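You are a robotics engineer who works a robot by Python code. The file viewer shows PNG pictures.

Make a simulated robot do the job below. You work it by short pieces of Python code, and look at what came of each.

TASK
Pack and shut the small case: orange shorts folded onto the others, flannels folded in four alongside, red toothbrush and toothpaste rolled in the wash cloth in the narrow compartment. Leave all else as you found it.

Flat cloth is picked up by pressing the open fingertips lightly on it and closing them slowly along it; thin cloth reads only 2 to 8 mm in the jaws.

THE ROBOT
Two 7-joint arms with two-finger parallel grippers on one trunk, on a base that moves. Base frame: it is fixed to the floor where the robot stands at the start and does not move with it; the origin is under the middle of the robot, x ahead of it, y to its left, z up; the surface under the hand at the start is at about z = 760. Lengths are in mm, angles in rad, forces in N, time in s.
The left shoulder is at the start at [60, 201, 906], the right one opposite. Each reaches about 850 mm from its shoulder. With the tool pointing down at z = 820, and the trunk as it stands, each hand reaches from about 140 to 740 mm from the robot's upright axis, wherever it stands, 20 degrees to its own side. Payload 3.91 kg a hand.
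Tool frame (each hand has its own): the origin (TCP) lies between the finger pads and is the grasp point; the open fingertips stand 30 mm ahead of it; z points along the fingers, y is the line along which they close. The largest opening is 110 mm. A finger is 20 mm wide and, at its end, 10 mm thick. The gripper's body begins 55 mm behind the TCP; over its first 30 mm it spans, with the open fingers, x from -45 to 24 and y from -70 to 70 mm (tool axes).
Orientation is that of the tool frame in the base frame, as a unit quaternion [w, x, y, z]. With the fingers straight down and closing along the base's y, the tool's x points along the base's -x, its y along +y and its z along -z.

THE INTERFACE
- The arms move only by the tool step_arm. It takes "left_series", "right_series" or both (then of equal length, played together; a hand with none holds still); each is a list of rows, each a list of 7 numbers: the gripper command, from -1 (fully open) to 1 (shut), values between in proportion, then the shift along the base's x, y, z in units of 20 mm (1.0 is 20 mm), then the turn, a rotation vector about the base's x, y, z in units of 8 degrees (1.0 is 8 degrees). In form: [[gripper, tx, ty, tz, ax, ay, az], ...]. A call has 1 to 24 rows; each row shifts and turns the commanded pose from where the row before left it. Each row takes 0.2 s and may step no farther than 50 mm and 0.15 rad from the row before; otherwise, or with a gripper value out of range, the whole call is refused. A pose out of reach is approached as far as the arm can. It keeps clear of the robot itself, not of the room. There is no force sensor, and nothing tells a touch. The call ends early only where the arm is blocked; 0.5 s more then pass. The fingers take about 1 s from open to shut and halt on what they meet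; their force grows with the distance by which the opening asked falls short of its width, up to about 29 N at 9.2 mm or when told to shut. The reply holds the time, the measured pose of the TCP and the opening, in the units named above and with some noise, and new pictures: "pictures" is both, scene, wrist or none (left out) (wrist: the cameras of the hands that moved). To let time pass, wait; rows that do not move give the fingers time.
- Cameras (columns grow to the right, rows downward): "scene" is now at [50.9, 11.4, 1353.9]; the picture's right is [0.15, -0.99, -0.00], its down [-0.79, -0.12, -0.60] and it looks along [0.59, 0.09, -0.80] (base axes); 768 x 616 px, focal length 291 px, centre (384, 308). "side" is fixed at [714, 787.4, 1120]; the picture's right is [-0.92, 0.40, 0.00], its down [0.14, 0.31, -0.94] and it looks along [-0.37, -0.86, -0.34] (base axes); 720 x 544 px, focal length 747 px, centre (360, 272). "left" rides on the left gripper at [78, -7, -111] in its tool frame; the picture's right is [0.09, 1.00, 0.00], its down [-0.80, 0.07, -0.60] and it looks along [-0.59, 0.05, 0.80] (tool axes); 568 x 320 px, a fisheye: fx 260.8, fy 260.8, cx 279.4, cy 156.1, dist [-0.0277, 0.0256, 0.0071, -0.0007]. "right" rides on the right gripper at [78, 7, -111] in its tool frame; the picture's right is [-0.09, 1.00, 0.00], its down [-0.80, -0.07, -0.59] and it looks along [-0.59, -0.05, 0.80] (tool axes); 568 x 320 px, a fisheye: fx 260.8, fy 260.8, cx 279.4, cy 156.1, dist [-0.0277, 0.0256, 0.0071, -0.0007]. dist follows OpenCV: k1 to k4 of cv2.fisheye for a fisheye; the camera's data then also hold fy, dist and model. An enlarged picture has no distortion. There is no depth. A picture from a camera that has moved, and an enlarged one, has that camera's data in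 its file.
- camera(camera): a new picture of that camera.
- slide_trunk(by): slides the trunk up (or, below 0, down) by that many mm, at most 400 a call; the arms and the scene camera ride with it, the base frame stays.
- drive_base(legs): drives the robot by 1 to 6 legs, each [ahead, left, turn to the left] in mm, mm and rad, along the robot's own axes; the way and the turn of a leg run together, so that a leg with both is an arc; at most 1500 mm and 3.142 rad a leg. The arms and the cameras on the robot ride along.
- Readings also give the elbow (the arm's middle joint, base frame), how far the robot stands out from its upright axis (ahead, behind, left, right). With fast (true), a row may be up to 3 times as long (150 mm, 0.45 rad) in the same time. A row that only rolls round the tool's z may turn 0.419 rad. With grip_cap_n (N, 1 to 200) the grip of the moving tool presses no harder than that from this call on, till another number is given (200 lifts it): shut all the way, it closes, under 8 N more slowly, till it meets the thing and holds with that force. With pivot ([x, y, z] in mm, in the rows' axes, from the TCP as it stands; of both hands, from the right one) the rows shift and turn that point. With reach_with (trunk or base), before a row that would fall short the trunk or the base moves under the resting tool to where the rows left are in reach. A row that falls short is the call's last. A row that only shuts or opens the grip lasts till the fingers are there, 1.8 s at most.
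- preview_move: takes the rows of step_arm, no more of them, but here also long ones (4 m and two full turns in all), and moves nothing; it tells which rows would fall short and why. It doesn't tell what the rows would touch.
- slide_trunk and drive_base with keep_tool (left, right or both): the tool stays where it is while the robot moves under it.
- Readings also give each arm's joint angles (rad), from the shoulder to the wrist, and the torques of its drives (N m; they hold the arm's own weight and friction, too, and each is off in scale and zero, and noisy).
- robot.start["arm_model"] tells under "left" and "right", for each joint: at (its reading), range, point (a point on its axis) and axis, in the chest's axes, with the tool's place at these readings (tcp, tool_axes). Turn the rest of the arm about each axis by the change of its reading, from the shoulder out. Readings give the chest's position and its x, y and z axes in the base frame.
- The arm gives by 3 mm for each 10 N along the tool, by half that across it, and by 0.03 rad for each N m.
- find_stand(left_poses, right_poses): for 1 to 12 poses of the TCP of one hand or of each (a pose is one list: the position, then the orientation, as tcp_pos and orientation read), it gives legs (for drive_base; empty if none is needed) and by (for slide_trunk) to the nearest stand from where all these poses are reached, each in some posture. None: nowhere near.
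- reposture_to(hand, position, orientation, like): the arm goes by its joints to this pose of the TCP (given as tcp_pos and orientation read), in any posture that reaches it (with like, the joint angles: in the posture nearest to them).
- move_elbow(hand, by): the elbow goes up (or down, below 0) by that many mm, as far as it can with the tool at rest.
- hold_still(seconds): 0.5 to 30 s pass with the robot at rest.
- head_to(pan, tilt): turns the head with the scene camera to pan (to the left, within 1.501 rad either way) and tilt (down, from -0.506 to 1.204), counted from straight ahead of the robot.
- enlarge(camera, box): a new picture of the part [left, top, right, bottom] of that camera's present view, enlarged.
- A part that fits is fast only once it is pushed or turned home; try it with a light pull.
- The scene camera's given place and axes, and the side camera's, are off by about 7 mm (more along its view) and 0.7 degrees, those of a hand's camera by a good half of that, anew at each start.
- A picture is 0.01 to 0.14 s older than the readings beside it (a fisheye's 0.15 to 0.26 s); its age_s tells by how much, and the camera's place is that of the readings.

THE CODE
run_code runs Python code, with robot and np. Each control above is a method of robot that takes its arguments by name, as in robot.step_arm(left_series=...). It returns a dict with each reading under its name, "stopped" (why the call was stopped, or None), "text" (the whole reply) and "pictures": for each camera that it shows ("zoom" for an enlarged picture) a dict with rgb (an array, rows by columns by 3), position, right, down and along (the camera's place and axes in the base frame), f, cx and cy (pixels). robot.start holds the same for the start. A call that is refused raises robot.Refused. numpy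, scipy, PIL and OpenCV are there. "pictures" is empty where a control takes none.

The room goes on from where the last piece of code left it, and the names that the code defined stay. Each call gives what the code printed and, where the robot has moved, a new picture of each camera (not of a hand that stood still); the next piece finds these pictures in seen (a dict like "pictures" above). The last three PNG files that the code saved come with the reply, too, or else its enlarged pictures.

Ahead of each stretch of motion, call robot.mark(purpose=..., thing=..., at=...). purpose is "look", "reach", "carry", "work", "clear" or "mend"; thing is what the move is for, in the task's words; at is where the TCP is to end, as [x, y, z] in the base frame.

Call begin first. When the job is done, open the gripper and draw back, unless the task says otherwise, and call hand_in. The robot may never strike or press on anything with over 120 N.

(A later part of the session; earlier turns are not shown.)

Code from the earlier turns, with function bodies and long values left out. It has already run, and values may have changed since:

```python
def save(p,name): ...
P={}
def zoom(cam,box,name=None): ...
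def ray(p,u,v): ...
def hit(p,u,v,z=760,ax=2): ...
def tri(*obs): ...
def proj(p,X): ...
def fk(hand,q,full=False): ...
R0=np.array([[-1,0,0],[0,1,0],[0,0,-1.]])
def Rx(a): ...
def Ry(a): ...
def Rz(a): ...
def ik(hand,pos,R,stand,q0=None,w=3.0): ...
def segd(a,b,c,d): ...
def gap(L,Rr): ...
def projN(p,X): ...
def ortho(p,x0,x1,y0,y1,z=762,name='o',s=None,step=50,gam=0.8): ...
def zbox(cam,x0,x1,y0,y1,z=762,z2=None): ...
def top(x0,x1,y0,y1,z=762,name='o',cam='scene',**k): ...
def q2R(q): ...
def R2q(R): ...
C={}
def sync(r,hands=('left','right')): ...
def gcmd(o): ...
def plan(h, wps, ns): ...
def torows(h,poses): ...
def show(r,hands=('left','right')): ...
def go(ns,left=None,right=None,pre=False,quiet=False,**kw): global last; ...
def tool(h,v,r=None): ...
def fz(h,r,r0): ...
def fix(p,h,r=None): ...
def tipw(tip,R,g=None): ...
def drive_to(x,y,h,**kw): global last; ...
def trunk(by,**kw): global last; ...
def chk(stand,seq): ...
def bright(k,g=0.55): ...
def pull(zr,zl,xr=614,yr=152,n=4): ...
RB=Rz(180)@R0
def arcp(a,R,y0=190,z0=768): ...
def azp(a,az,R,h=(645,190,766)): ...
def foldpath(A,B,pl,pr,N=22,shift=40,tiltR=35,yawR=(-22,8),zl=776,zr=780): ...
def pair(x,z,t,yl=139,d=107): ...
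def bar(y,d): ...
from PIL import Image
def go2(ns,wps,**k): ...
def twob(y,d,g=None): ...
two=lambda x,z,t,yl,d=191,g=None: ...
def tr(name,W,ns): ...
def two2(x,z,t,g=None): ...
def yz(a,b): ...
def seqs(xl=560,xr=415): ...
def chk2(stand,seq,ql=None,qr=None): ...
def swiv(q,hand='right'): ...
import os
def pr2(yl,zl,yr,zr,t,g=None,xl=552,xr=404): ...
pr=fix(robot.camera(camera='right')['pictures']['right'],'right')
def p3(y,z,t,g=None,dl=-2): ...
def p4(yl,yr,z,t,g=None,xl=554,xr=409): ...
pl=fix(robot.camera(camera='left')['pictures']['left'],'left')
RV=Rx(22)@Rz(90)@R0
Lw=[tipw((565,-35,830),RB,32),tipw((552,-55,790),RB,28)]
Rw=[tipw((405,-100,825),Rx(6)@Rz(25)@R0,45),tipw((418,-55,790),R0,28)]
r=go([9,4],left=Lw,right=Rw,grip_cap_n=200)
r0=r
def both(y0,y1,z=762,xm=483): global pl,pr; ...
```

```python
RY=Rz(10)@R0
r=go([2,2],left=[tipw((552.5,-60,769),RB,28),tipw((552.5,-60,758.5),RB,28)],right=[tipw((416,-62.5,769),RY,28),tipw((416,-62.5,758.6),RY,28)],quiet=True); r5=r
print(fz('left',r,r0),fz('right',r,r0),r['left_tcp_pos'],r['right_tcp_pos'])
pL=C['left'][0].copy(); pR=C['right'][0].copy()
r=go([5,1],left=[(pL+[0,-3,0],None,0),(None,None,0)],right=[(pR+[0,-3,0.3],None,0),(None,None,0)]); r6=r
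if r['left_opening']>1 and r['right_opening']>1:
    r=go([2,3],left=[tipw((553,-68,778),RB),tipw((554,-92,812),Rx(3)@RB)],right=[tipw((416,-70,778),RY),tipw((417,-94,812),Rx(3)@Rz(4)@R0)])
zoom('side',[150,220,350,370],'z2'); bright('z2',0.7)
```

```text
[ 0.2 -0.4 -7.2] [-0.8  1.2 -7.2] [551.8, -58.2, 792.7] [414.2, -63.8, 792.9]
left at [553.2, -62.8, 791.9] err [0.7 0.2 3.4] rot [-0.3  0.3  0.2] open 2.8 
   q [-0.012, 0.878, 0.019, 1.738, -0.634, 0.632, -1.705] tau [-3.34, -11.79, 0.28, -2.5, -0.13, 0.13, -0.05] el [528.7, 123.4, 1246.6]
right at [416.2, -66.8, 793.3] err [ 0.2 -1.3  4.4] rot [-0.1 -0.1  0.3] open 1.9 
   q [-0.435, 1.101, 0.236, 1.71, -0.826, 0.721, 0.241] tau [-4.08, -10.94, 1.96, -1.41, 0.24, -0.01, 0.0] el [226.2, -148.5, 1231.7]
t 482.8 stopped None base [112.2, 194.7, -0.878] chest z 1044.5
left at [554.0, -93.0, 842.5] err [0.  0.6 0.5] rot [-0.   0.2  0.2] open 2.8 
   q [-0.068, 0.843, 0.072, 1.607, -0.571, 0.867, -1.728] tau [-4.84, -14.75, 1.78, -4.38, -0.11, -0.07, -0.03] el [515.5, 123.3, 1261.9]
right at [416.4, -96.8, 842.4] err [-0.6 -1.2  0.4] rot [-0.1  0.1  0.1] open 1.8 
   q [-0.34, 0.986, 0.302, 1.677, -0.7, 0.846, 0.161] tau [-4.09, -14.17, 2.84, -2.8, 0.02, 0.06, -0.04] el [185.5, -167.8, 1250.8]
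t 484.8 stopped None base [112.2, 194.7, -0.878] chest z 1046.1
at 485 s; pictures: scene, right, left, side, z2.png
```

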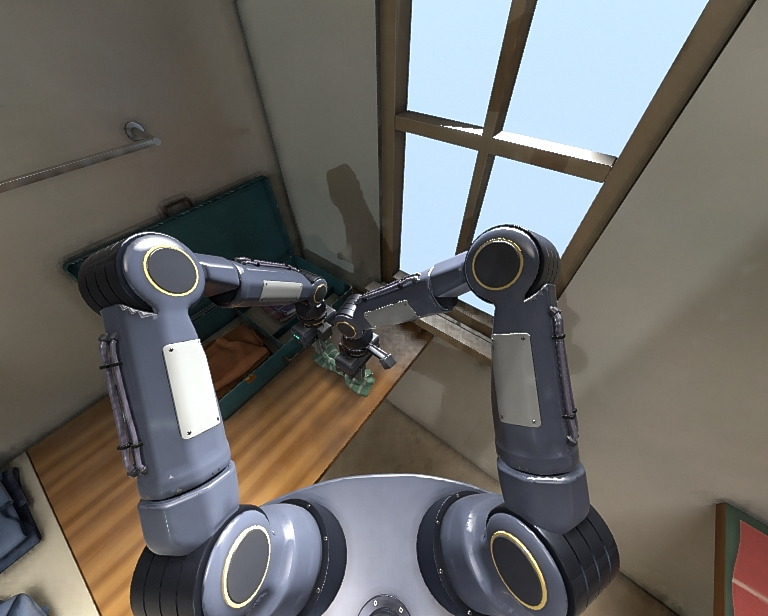

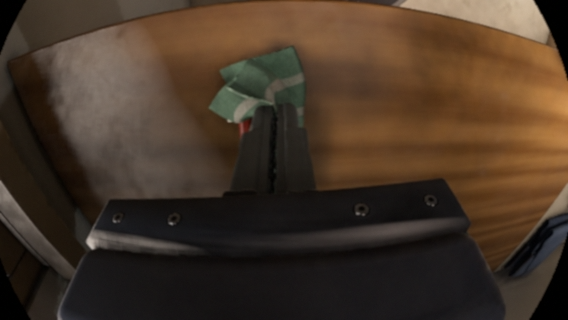

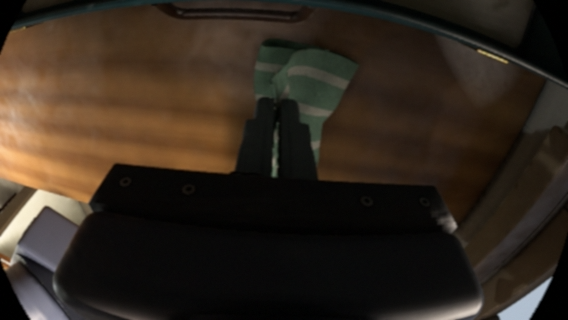

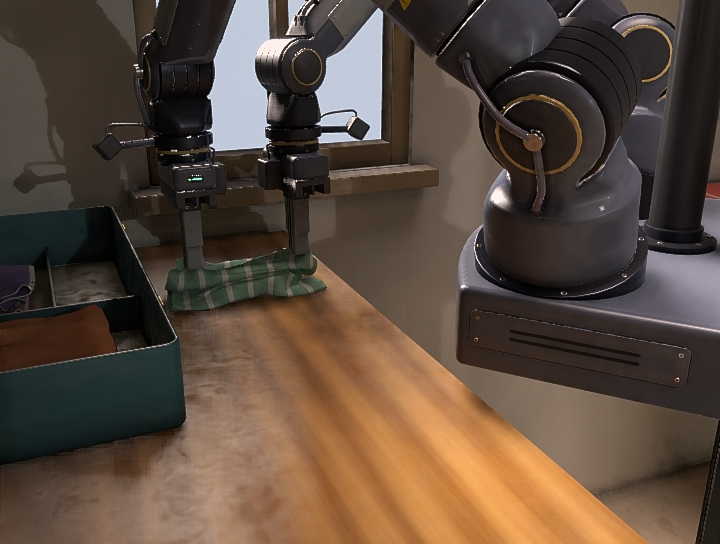

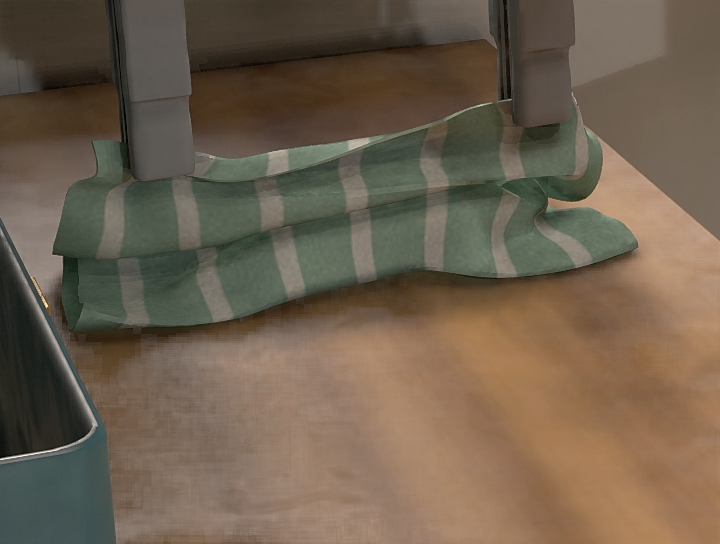

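```python
def p5(y,z,t,g=None): return pr2(y,z,y,z,t,g,xl=555,xr=416)
r=go2([2,2,2,3],[p5(-130,842,5),p5(-175,833,8),p5(-205,805,10),p5(-220,777,12)]); print(r['stands out'],fz('left',r,r0),fz('right',r,r0))
zoom('scene',[300,315,410,403],'z1'); bright('z1',0.8)
zoom('side',[150,220,350,370],'z2'); bright('z2',0.7)
zr=fix(zoom('right',[280,30,480,200],'z4'),'right'); bright('z4',0.6)
```

```text
left at [554.2, -226.0, 806.7] err [-0.8  0.2  0.4] rot [0.1 0.1 0.1] open 2.8 
   q [-0.204, 1.332, 0.086, 0.812, -0.524, 1.332, -1.789] tau [-6.41, -19.35, 1.06, -5.34, -0.18, 0.12, -0.05] el [488.5, 6.7, 1142.8]
right at [415.0, -228.6, 807.3] err [-1.  -2.4  1. ] rot [ 0.  -0.1  0.1] open 1.8 
   q [-0.024, 1.117, 0.34, 1.356, -0.579, 0.997, -0.243] tau [-6.3, -16.08, 3.77, -3.51, 0.27, 0.27, 0.0] el [161.1, -245.5, 1187.1]
t 487.8 stopped None base [112.2, 194.7, -0.878] chest z 1045.5
[693.0, 287.0, 287.0, 321.0] [-0.6  1.9 10.8] [-1.2  0.9  5.1]
at 488 s; pictures: scene, right, left, side, z1.png, z2.png, z4.png
```

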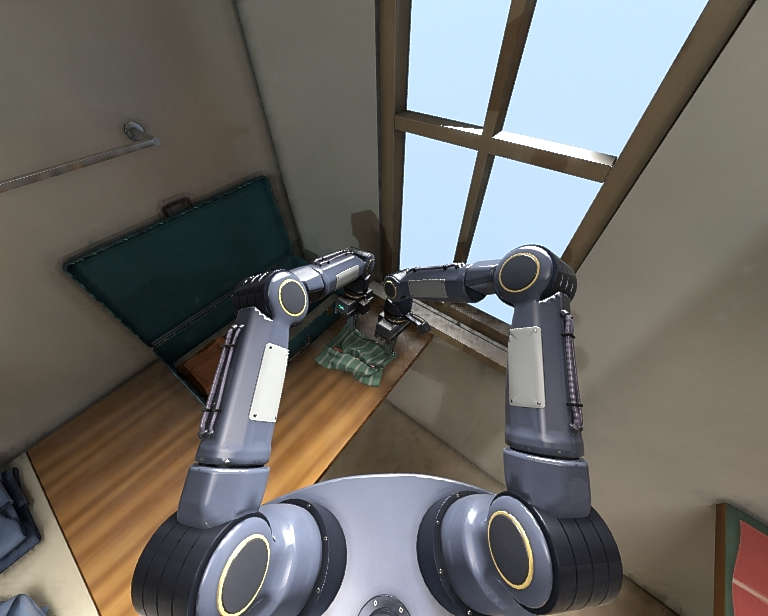

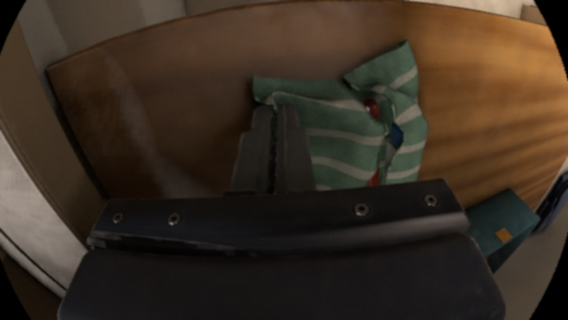

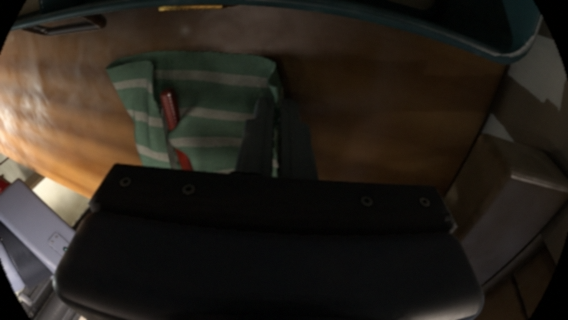

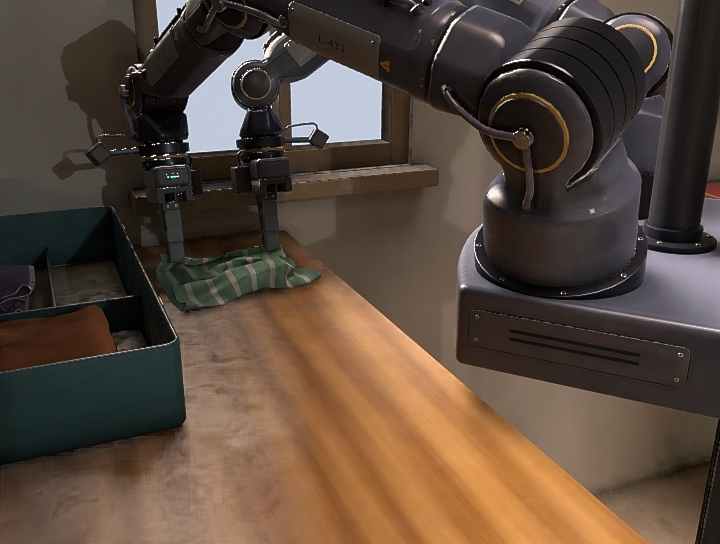

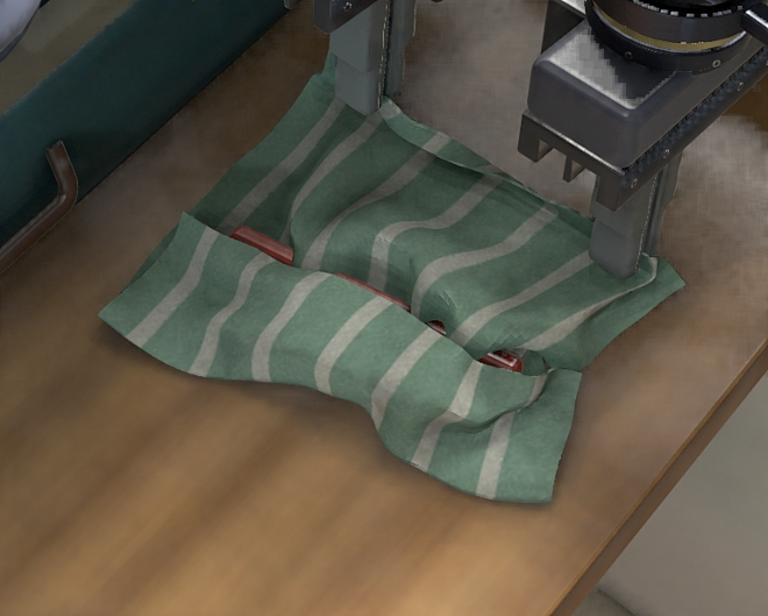

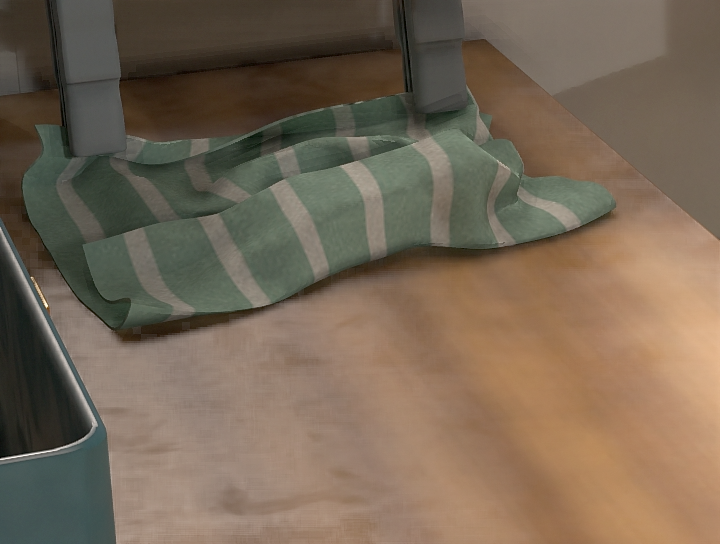

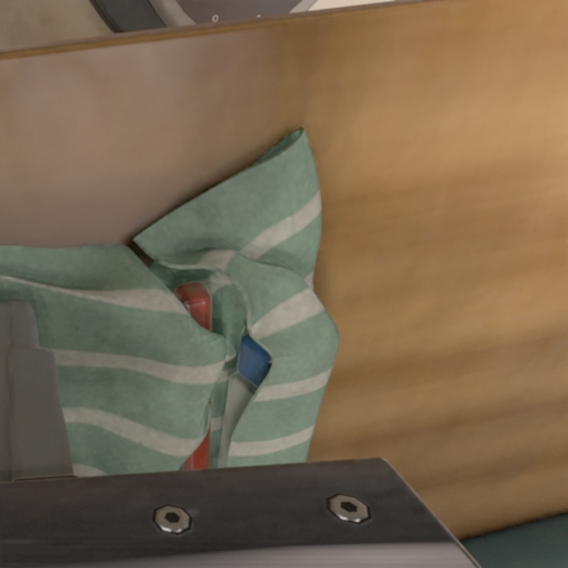

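```python
zoom('scene',[328,338,382,381],'z1'); bright('z1',0.65)
zl=fix(zoom('left',[125,70,235,180],'z3'),'left'); bright('z3',0.5)
zr=fix(zoom('right',[345,85,425,190],'z4'),'right'); bright('z4',0.6)
```

```text
at 488 s; pictures: z1.png, z3.png, z4.png
```

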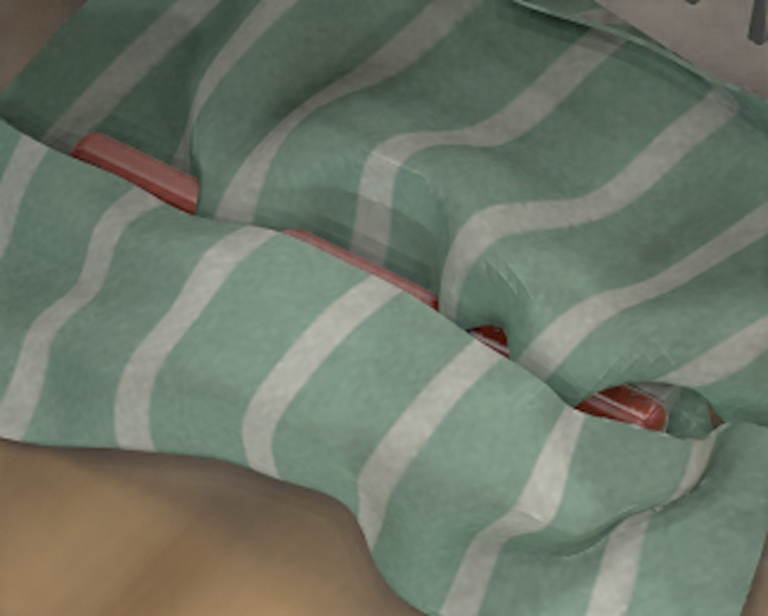

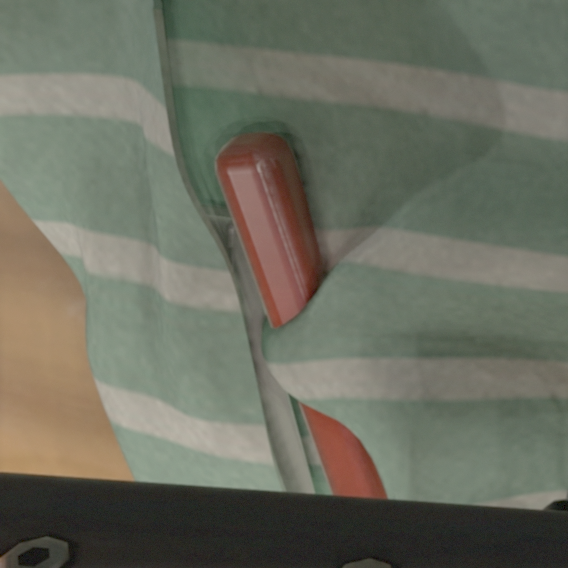

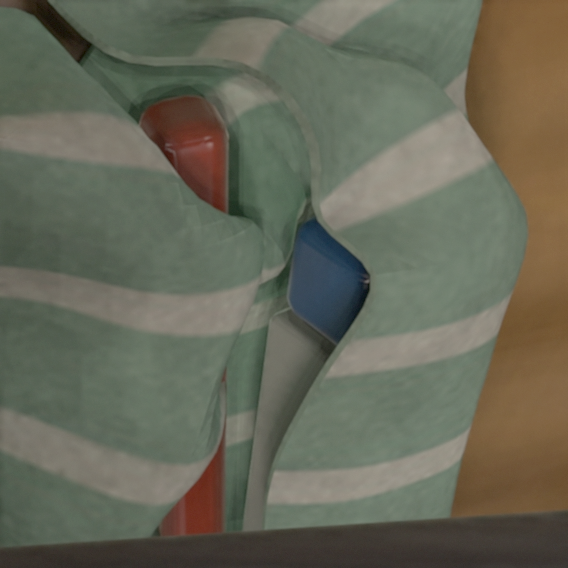

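```python
print('tail end',tri((P['z1'],88,145),(zl,248,165)))
print('ridge a',tri((P['z1'],197,195),(zl,295,310)))
print('head tip',tri((P['z1'],655,412),(zr,190,140)))
for uv in [(248,165),(295,310),(345,470)]: print(np.round(hit(zl,*uv,773),1))
print('flap edge',[np.round(hit(zl,*uv,778),1) for uv in [(165,100),(200,215),(240,300)]])
```

```text
tail end (array([ 552.3, -139.4,  778.4]), [3.3, 3.3])
ridge a (array([ 526.3, -143.3,  778.4]), [3.9, 3.9])
head tip (array([ 414.9, -160.7,  783.8]), [1.0, 1.0])
[ 551.8 -132.8  773. ]
[ 525.1 -136.4  773. ]
[ 489.6 -140.8  773. ]
flap edge [array([ 562.8, -124.2,  778. ]), array([ 543.7, -125.6,  778. ]), array([ 528.4, -129.6,  778. ])]
at 488 s; pictures: none, as the robot has not moved
```

```python
robot.mark(purpose='mend',thing='red toothbrush',at=[548,-138,797])
RK=Rz(8.5)@RB
r=go([3,2,4],left=[tipw((555,-230,778),Rx(12)@RB,30),tipw((555,-225,806),Rx(8)@RB,30),tipw((548,-139,797),RK,24)]); r1=r
zl=fix(zoom('left',[205,50,355,180],'z3'),'left'); bright('z3',0.55)
ortho(fix(robot.camera(camera='left')['pictures']['left'],'left'),480,600,-190,-80,774,'o3',step=10,s=7,gam=0.55)
```

```text
left at [547.9, -140.0, 826.5] err [-0.1 -1.  -0.5] rot [-0.  -0.  -0.1] open 23.5 
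   q [-0.117, 0.946, 0.059, 1.487, -0.539, 0.841, -1.578] tau [-5.14, -16.05, 2.3, -4.64, 0.07, 0.01, -0.1] el [508.4, 93.2, 1241.2]
t 491.0 stopped None base [112.2, 194.7, -0.878] chest z 1045.5
o3 px->mm: x=600-row/7.000, y=-80-col/7.000
at 491 s; pictures: scene, left, side, z3.png, o3.png
```

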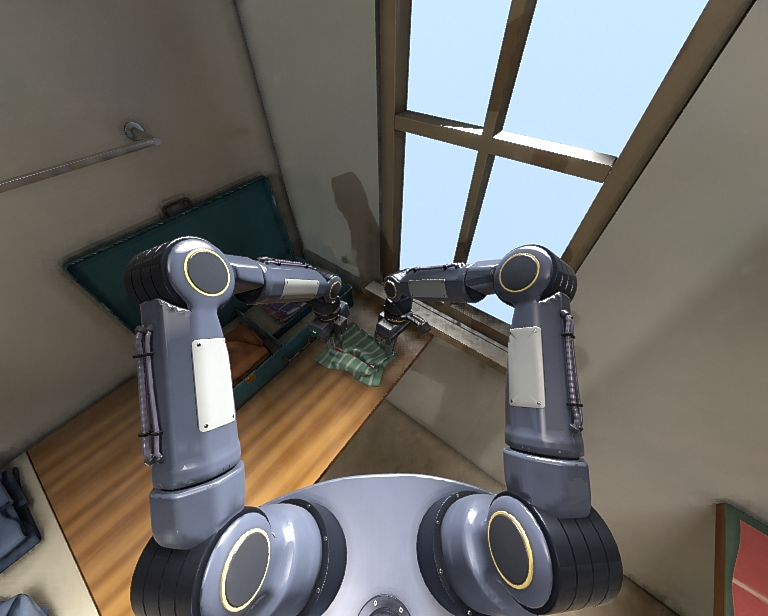

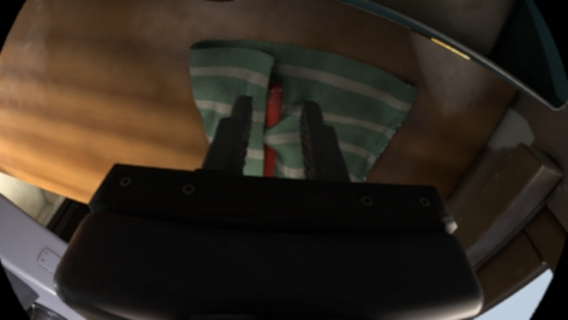

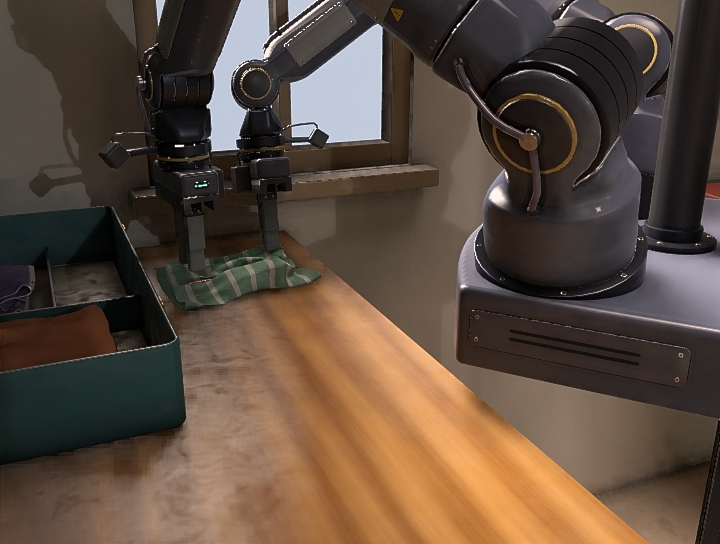

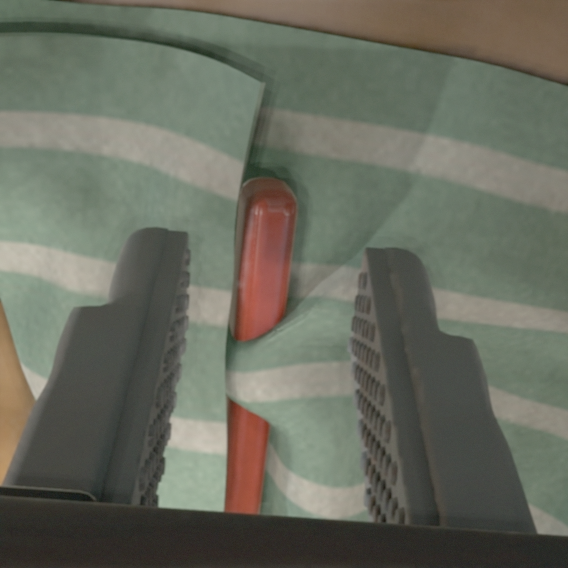

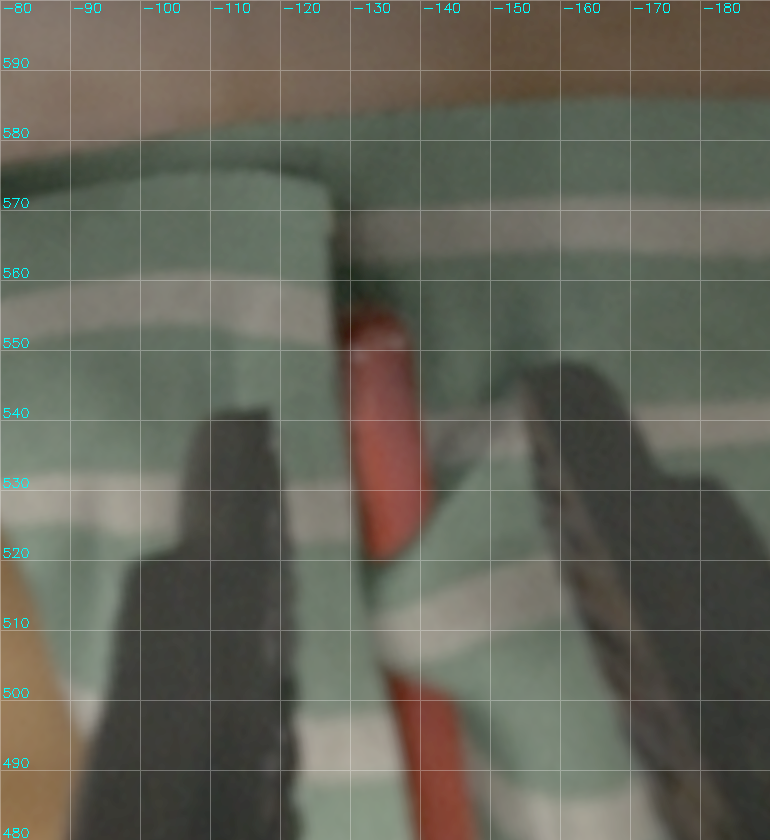

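```python
r=go([2,3],left=[tipw((545,-140,784),RK,16),tipw((545,-140,767),RK,16)],quiet=True); print(r['left_tcp_pos'],fz('left',r,r1))
r=go([2],left=[(None,None,0)],quiet=True); print(r['left_opening']); r2=r
r=go([5],left=[tipw((556,-138,790),RK)]); print(fz('left',r,r1),fz('right',r,r2))
zoom('scene',[300,315,410,403],'z1'); bright('z1',0.8)
zl=fix(zoom('left',[205,50,355,180],'z3'),'left'); bright('z3',0.55)
zr=fix(zoom('right',[280,30,480,200],'z4'),'right'); bright('z4',0.6)
```

```text
[544.8, -139.6, 797.7] [-0.5  0.1 -0.8]
10.1
left at [555.3, -137.5, 820.6] err [-0.7  0.5  0.6] rot [ 0.  0. -0.] open 10.1 
   q [-0.096, 0.96, 0.059, 1.473, -0.545, 0.836, -1.592] tau [-5.35, -15.44, 2.12, -4.75, -0.04, -0.06, -0.09] el [517.7, 92.0, 1235.5]
t 495.1 stopped None base [112.2, 194.7, -0.878] chest z 1045.5
[ 0.9 -0.5 -1.5] [ 0.5  0.1 -0.7]
at 497 s; pictures: scene, left, side, z1.png, z3.png, z4.png
```

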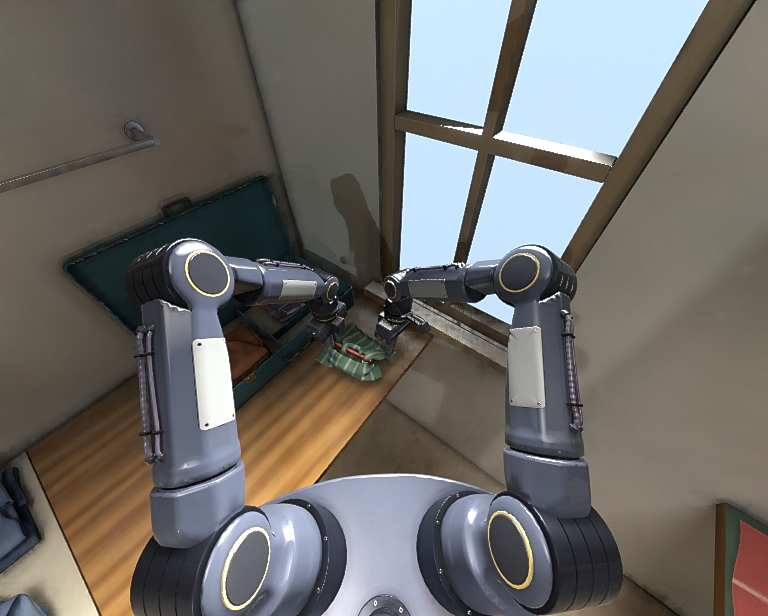

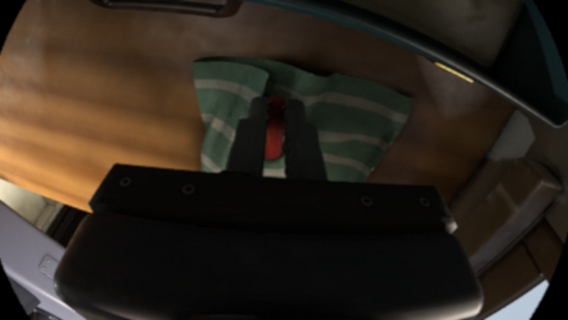

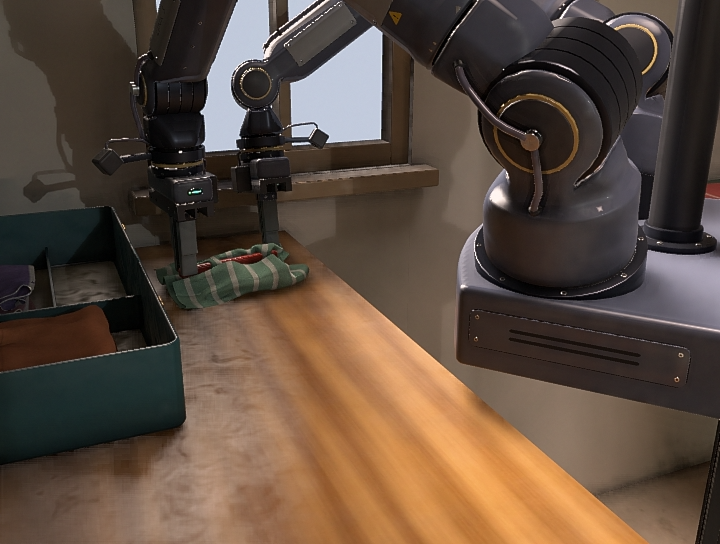

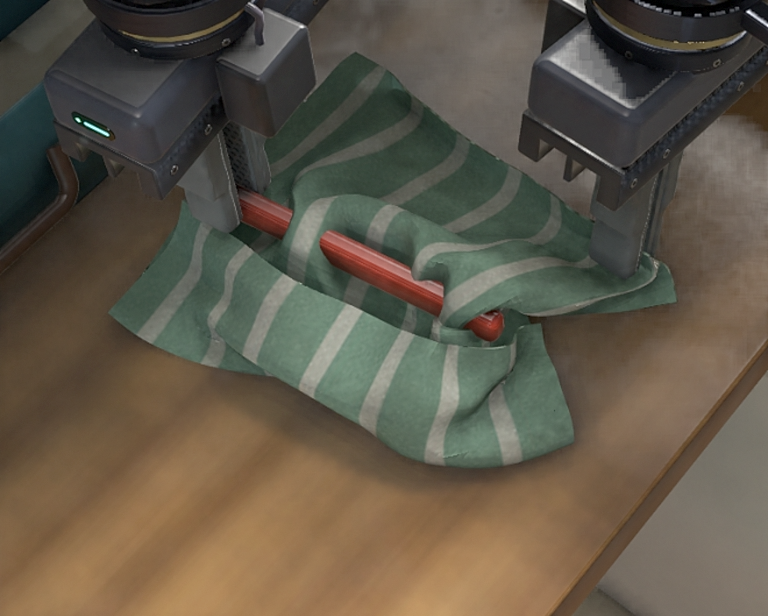

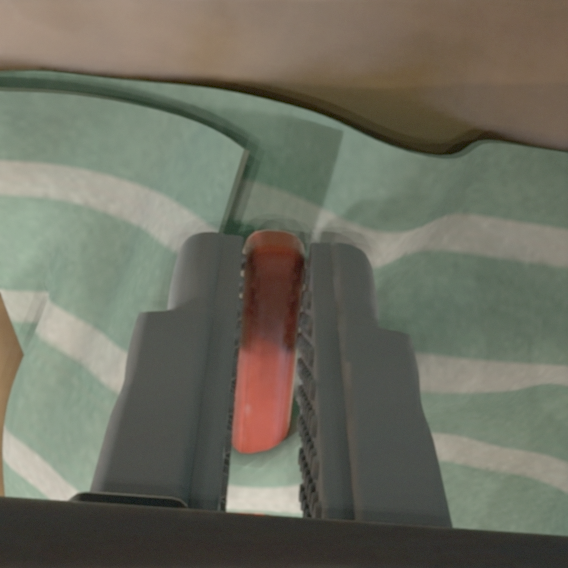

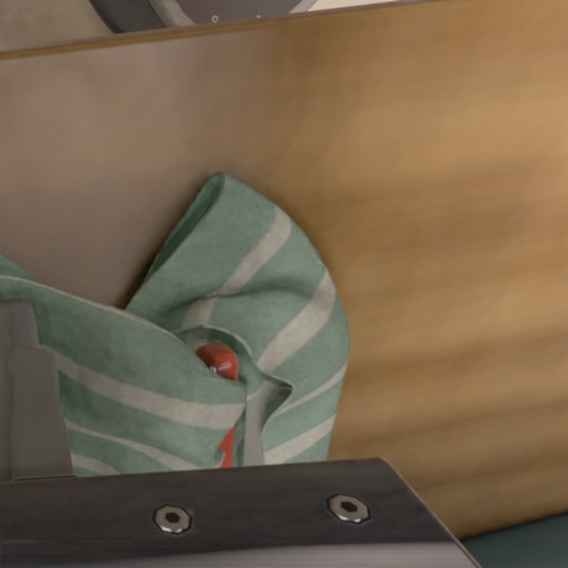

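```python
r3=r
r=go([6],left=[tipw((560,-112,822),Rz(16)@RB)]); print(fz('left',r,r3),fz('right',r,r2))
zoom('scene',[300,305,410,393],'z1'); bright('z1',0.8)
zoom('side',[150,200,350,350],'z2'); bright('z2',0.7)
zr=fix(zoom('right',[280,30,480,200],'z4'),'right'); bright('z4',0.6)
```

```text
left at [558.2, -113.3, 849.8] err [-1.8 -1.3 -2.2] rot [ 0.  -0.2  0.3] open 10.2 
   q [-0.106, 0.845, 0.033, 1.566, -0.513, 0.841, -1.487] tau [-3.05, -15.75, 0.38, -4.76, -0.62, 0.84, -0.4] el [509.2, 118.6, 1266.3]
t 501.4 stopped None base [112.2, 194.7, -0.878] chest z 1045.5
[-0.6  4.6 -0.3] [ 1.3 -4.8 -3. ]
at 503 s; pictures: scene, left, side, z1.png, z2.png, z4.png
```

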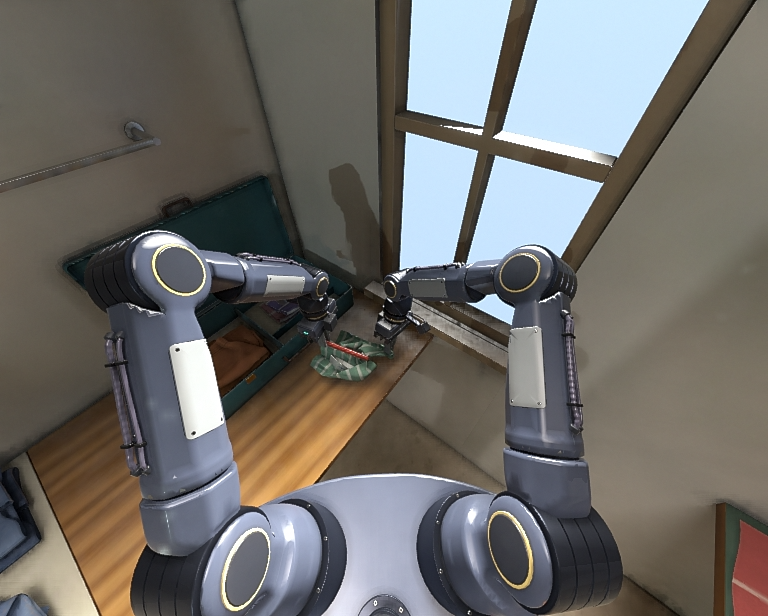

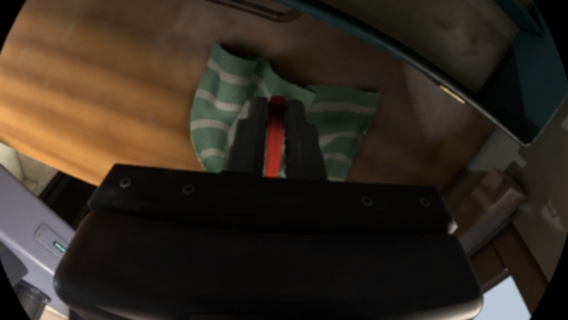

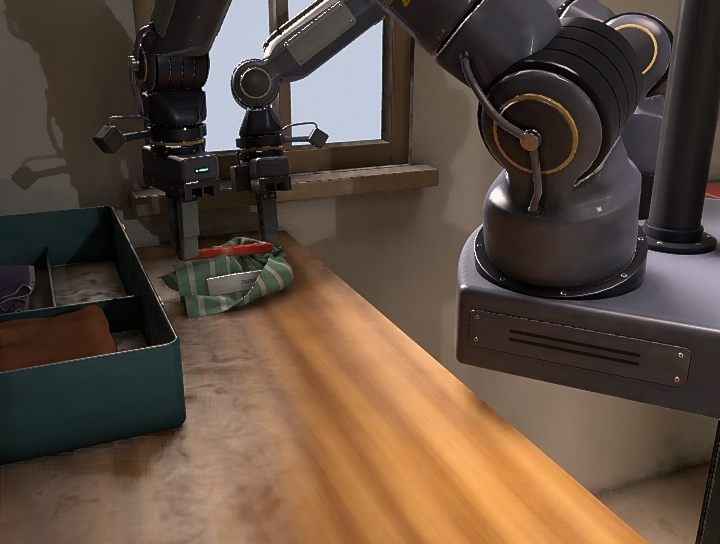

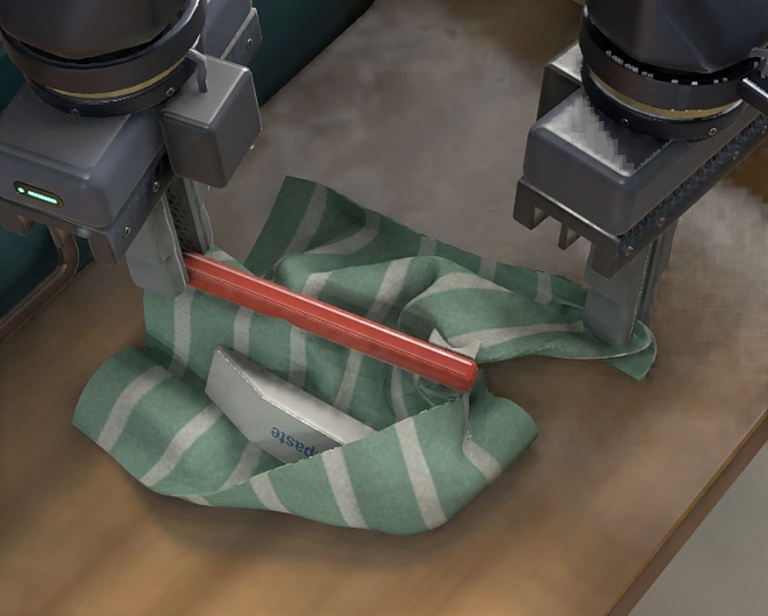

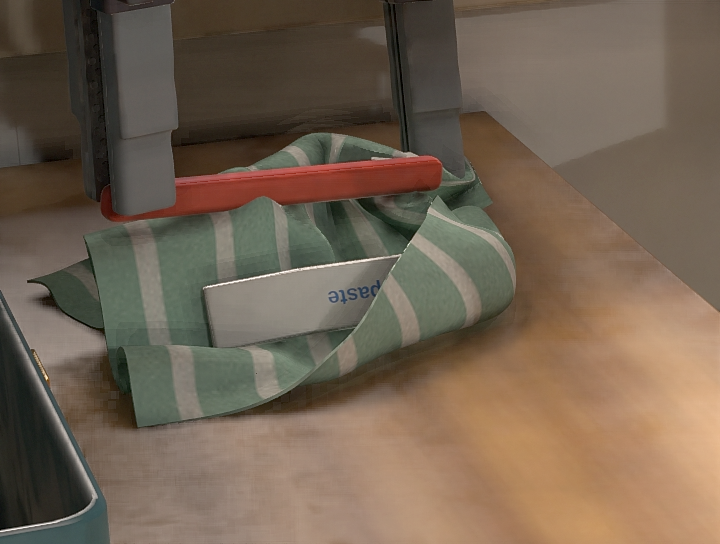

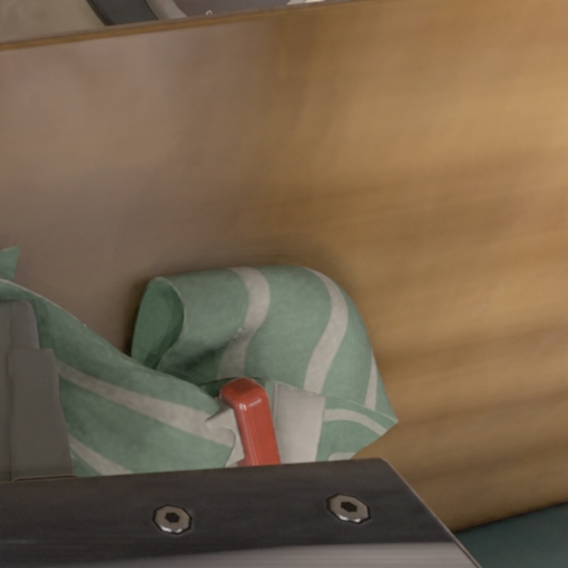

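```python
H=np.array([560,-112,822.])-126*np.array([np.cos(np.radians(16)),np.sin(np.radians(16)),0]); print(H)
def bw(yaw,d=0,dz=0): 
    u=np.array([np.cos(np.radians(yaw)),np.sin(np.radians(yaw)),0]); return tipw(H+126*u+d*np.array([0.28,0.96,0])+[0,0,dz],Rz(yaw)@RB)
r=go([2,2,2,2],left=[bw(25,1),bw(34,3),bw(43,5),bw(50,8)],right=[tipw((416,-220,z),Rx(12)@R0) for z in (780,783,786,788)]); print(fz('right',r,r2))
zoom('scene',[300,305,410,393],'z1'); bright('z1',0.8)
zoom('side',[150,200,350,350],'z2'); bright('z2',0.7)
zr=fix(zoom('right',[300,70,460,200],'z4'),'right'); bright('z4',0.6)
```

```text
[ 438.9 -146.7  822. ]
left at [519.6, -47.0, 851.8] err [-2.5 -4.5 -0.2] rot [-0.4  0.3 -0.1] open 10.0 
   q [-0.241, 0.696, -0.159, 1.878, -0.4, 0.648, -0.953] tau [0.01, -12.85, -4.54, -2.04, -1.33, 2.21, -0.13] el [473.3, 140.5, 1305.7]
right at [418.7, -222.2, 819.5] err [2.7 4.  2.2] rot [ 1.3 -0.5  0.1] open 1.8 
   q [-0.028, 1.096, 0.36, 1.36, -0.557, 1.016, -0.246] tau [0.6, -17.61, -2.07, -5.22, -2.76, 1.04, -0.12] el [156.6, -239.7, 1192.0]
t 508.3 stopped None base [112.2, 194.7, -0.878] chest z 1045.2
[  5.5 -11.9  -5. ]
at 510 s; pictures: scene, right, left, side, z1.png, z2.png, z4.png
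```

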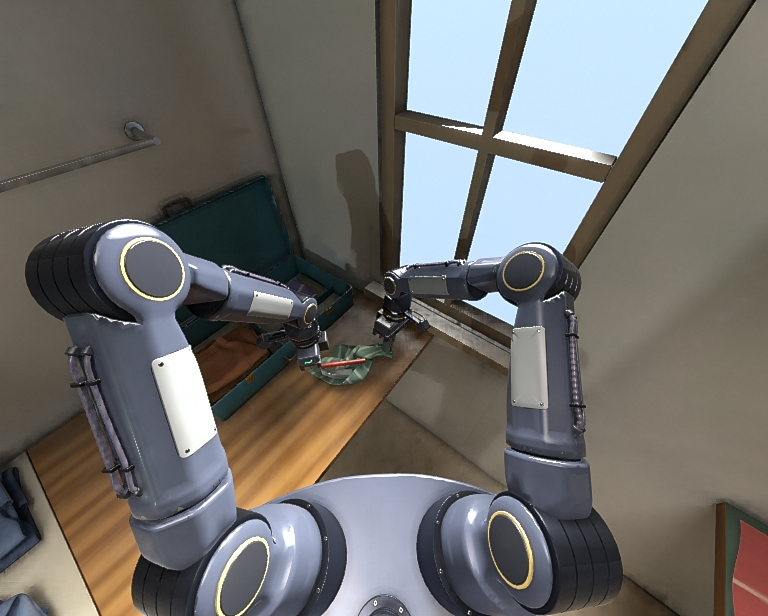

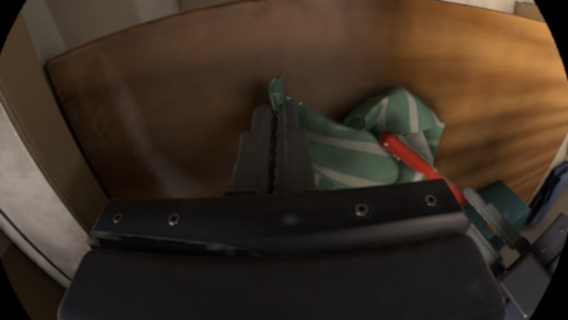

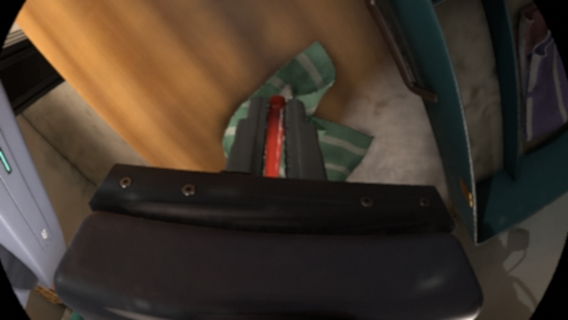

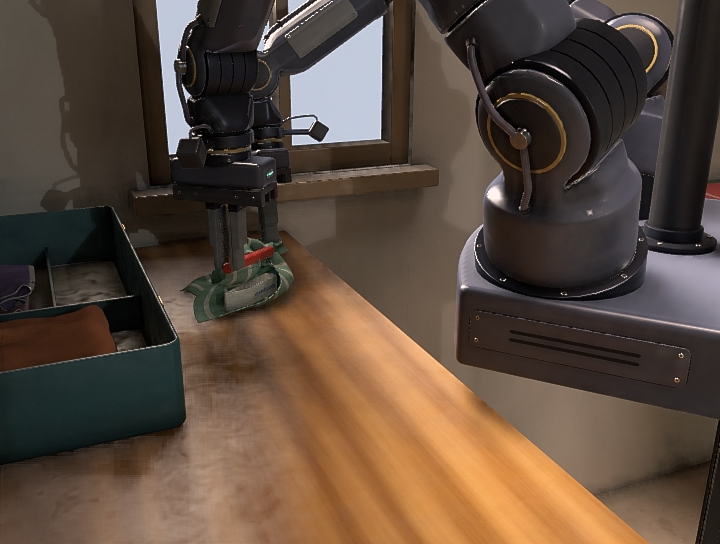

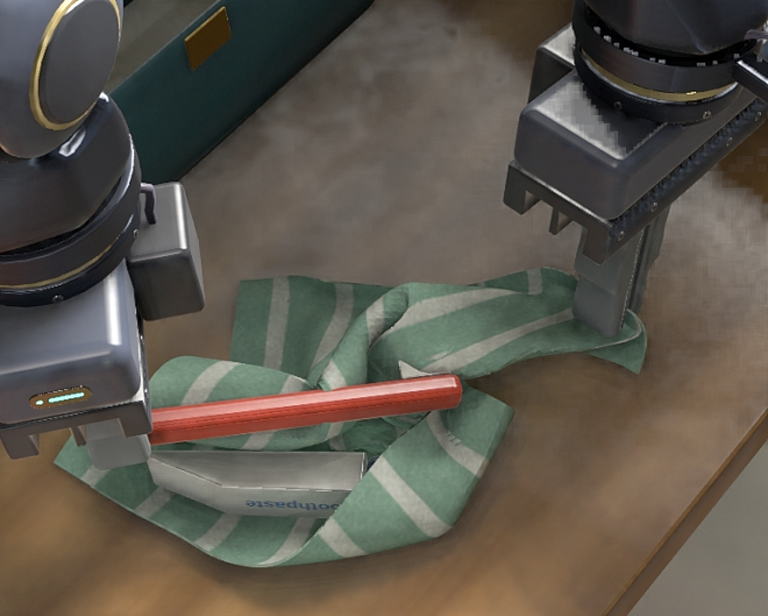

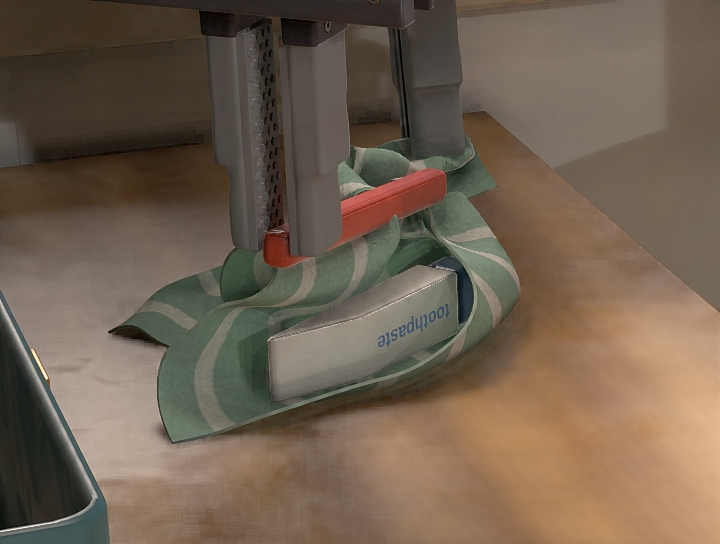

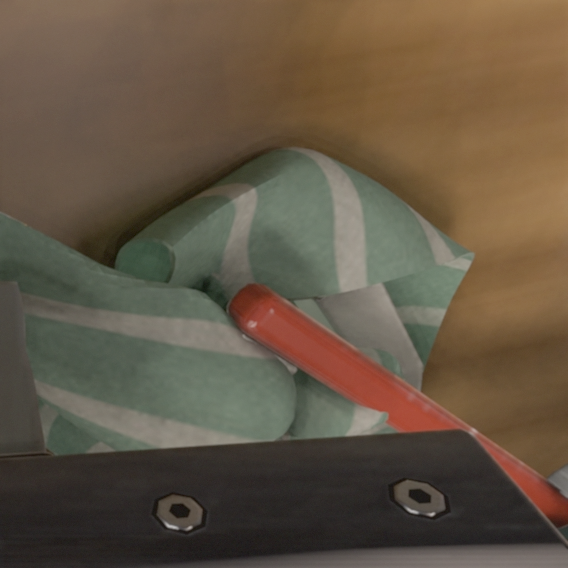

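```python
r=go([2],left=[bw(50,-1)]); print(fz('right',r,r2))
zoom('scene',[345,345,380,373],'z1'); bright('z1',0.7)
zr=fix(zoom('right',[350,110,430,190],'z4'),'right'); bright('z4',0.6)
zoom('side',[225,225,305,285],'z2'); bright('z2',0.6)
```

```text
left at [519.2, -51.5, 851.8] err [-0.4 -0.3 -0.2] rot [-0.4  0.1  0.1] open 10.0 
   q [-0.253, 0.705, -0.161, 1.866, -0.401, 0.654, -0.937] tau [-3.18, -12.15, -0.33, -3.74, -0.38, 0.68, -0.15] el [472.0, 137.5, 1303.9]
t 513.9 stopped None base [112.2, 194.7, -0.878] chest z 1045.2
[ 1.6 -3.  -0.4]
at 515 s; pictures: scene, right, left, side, z1.png, z4.png, z2.png
```

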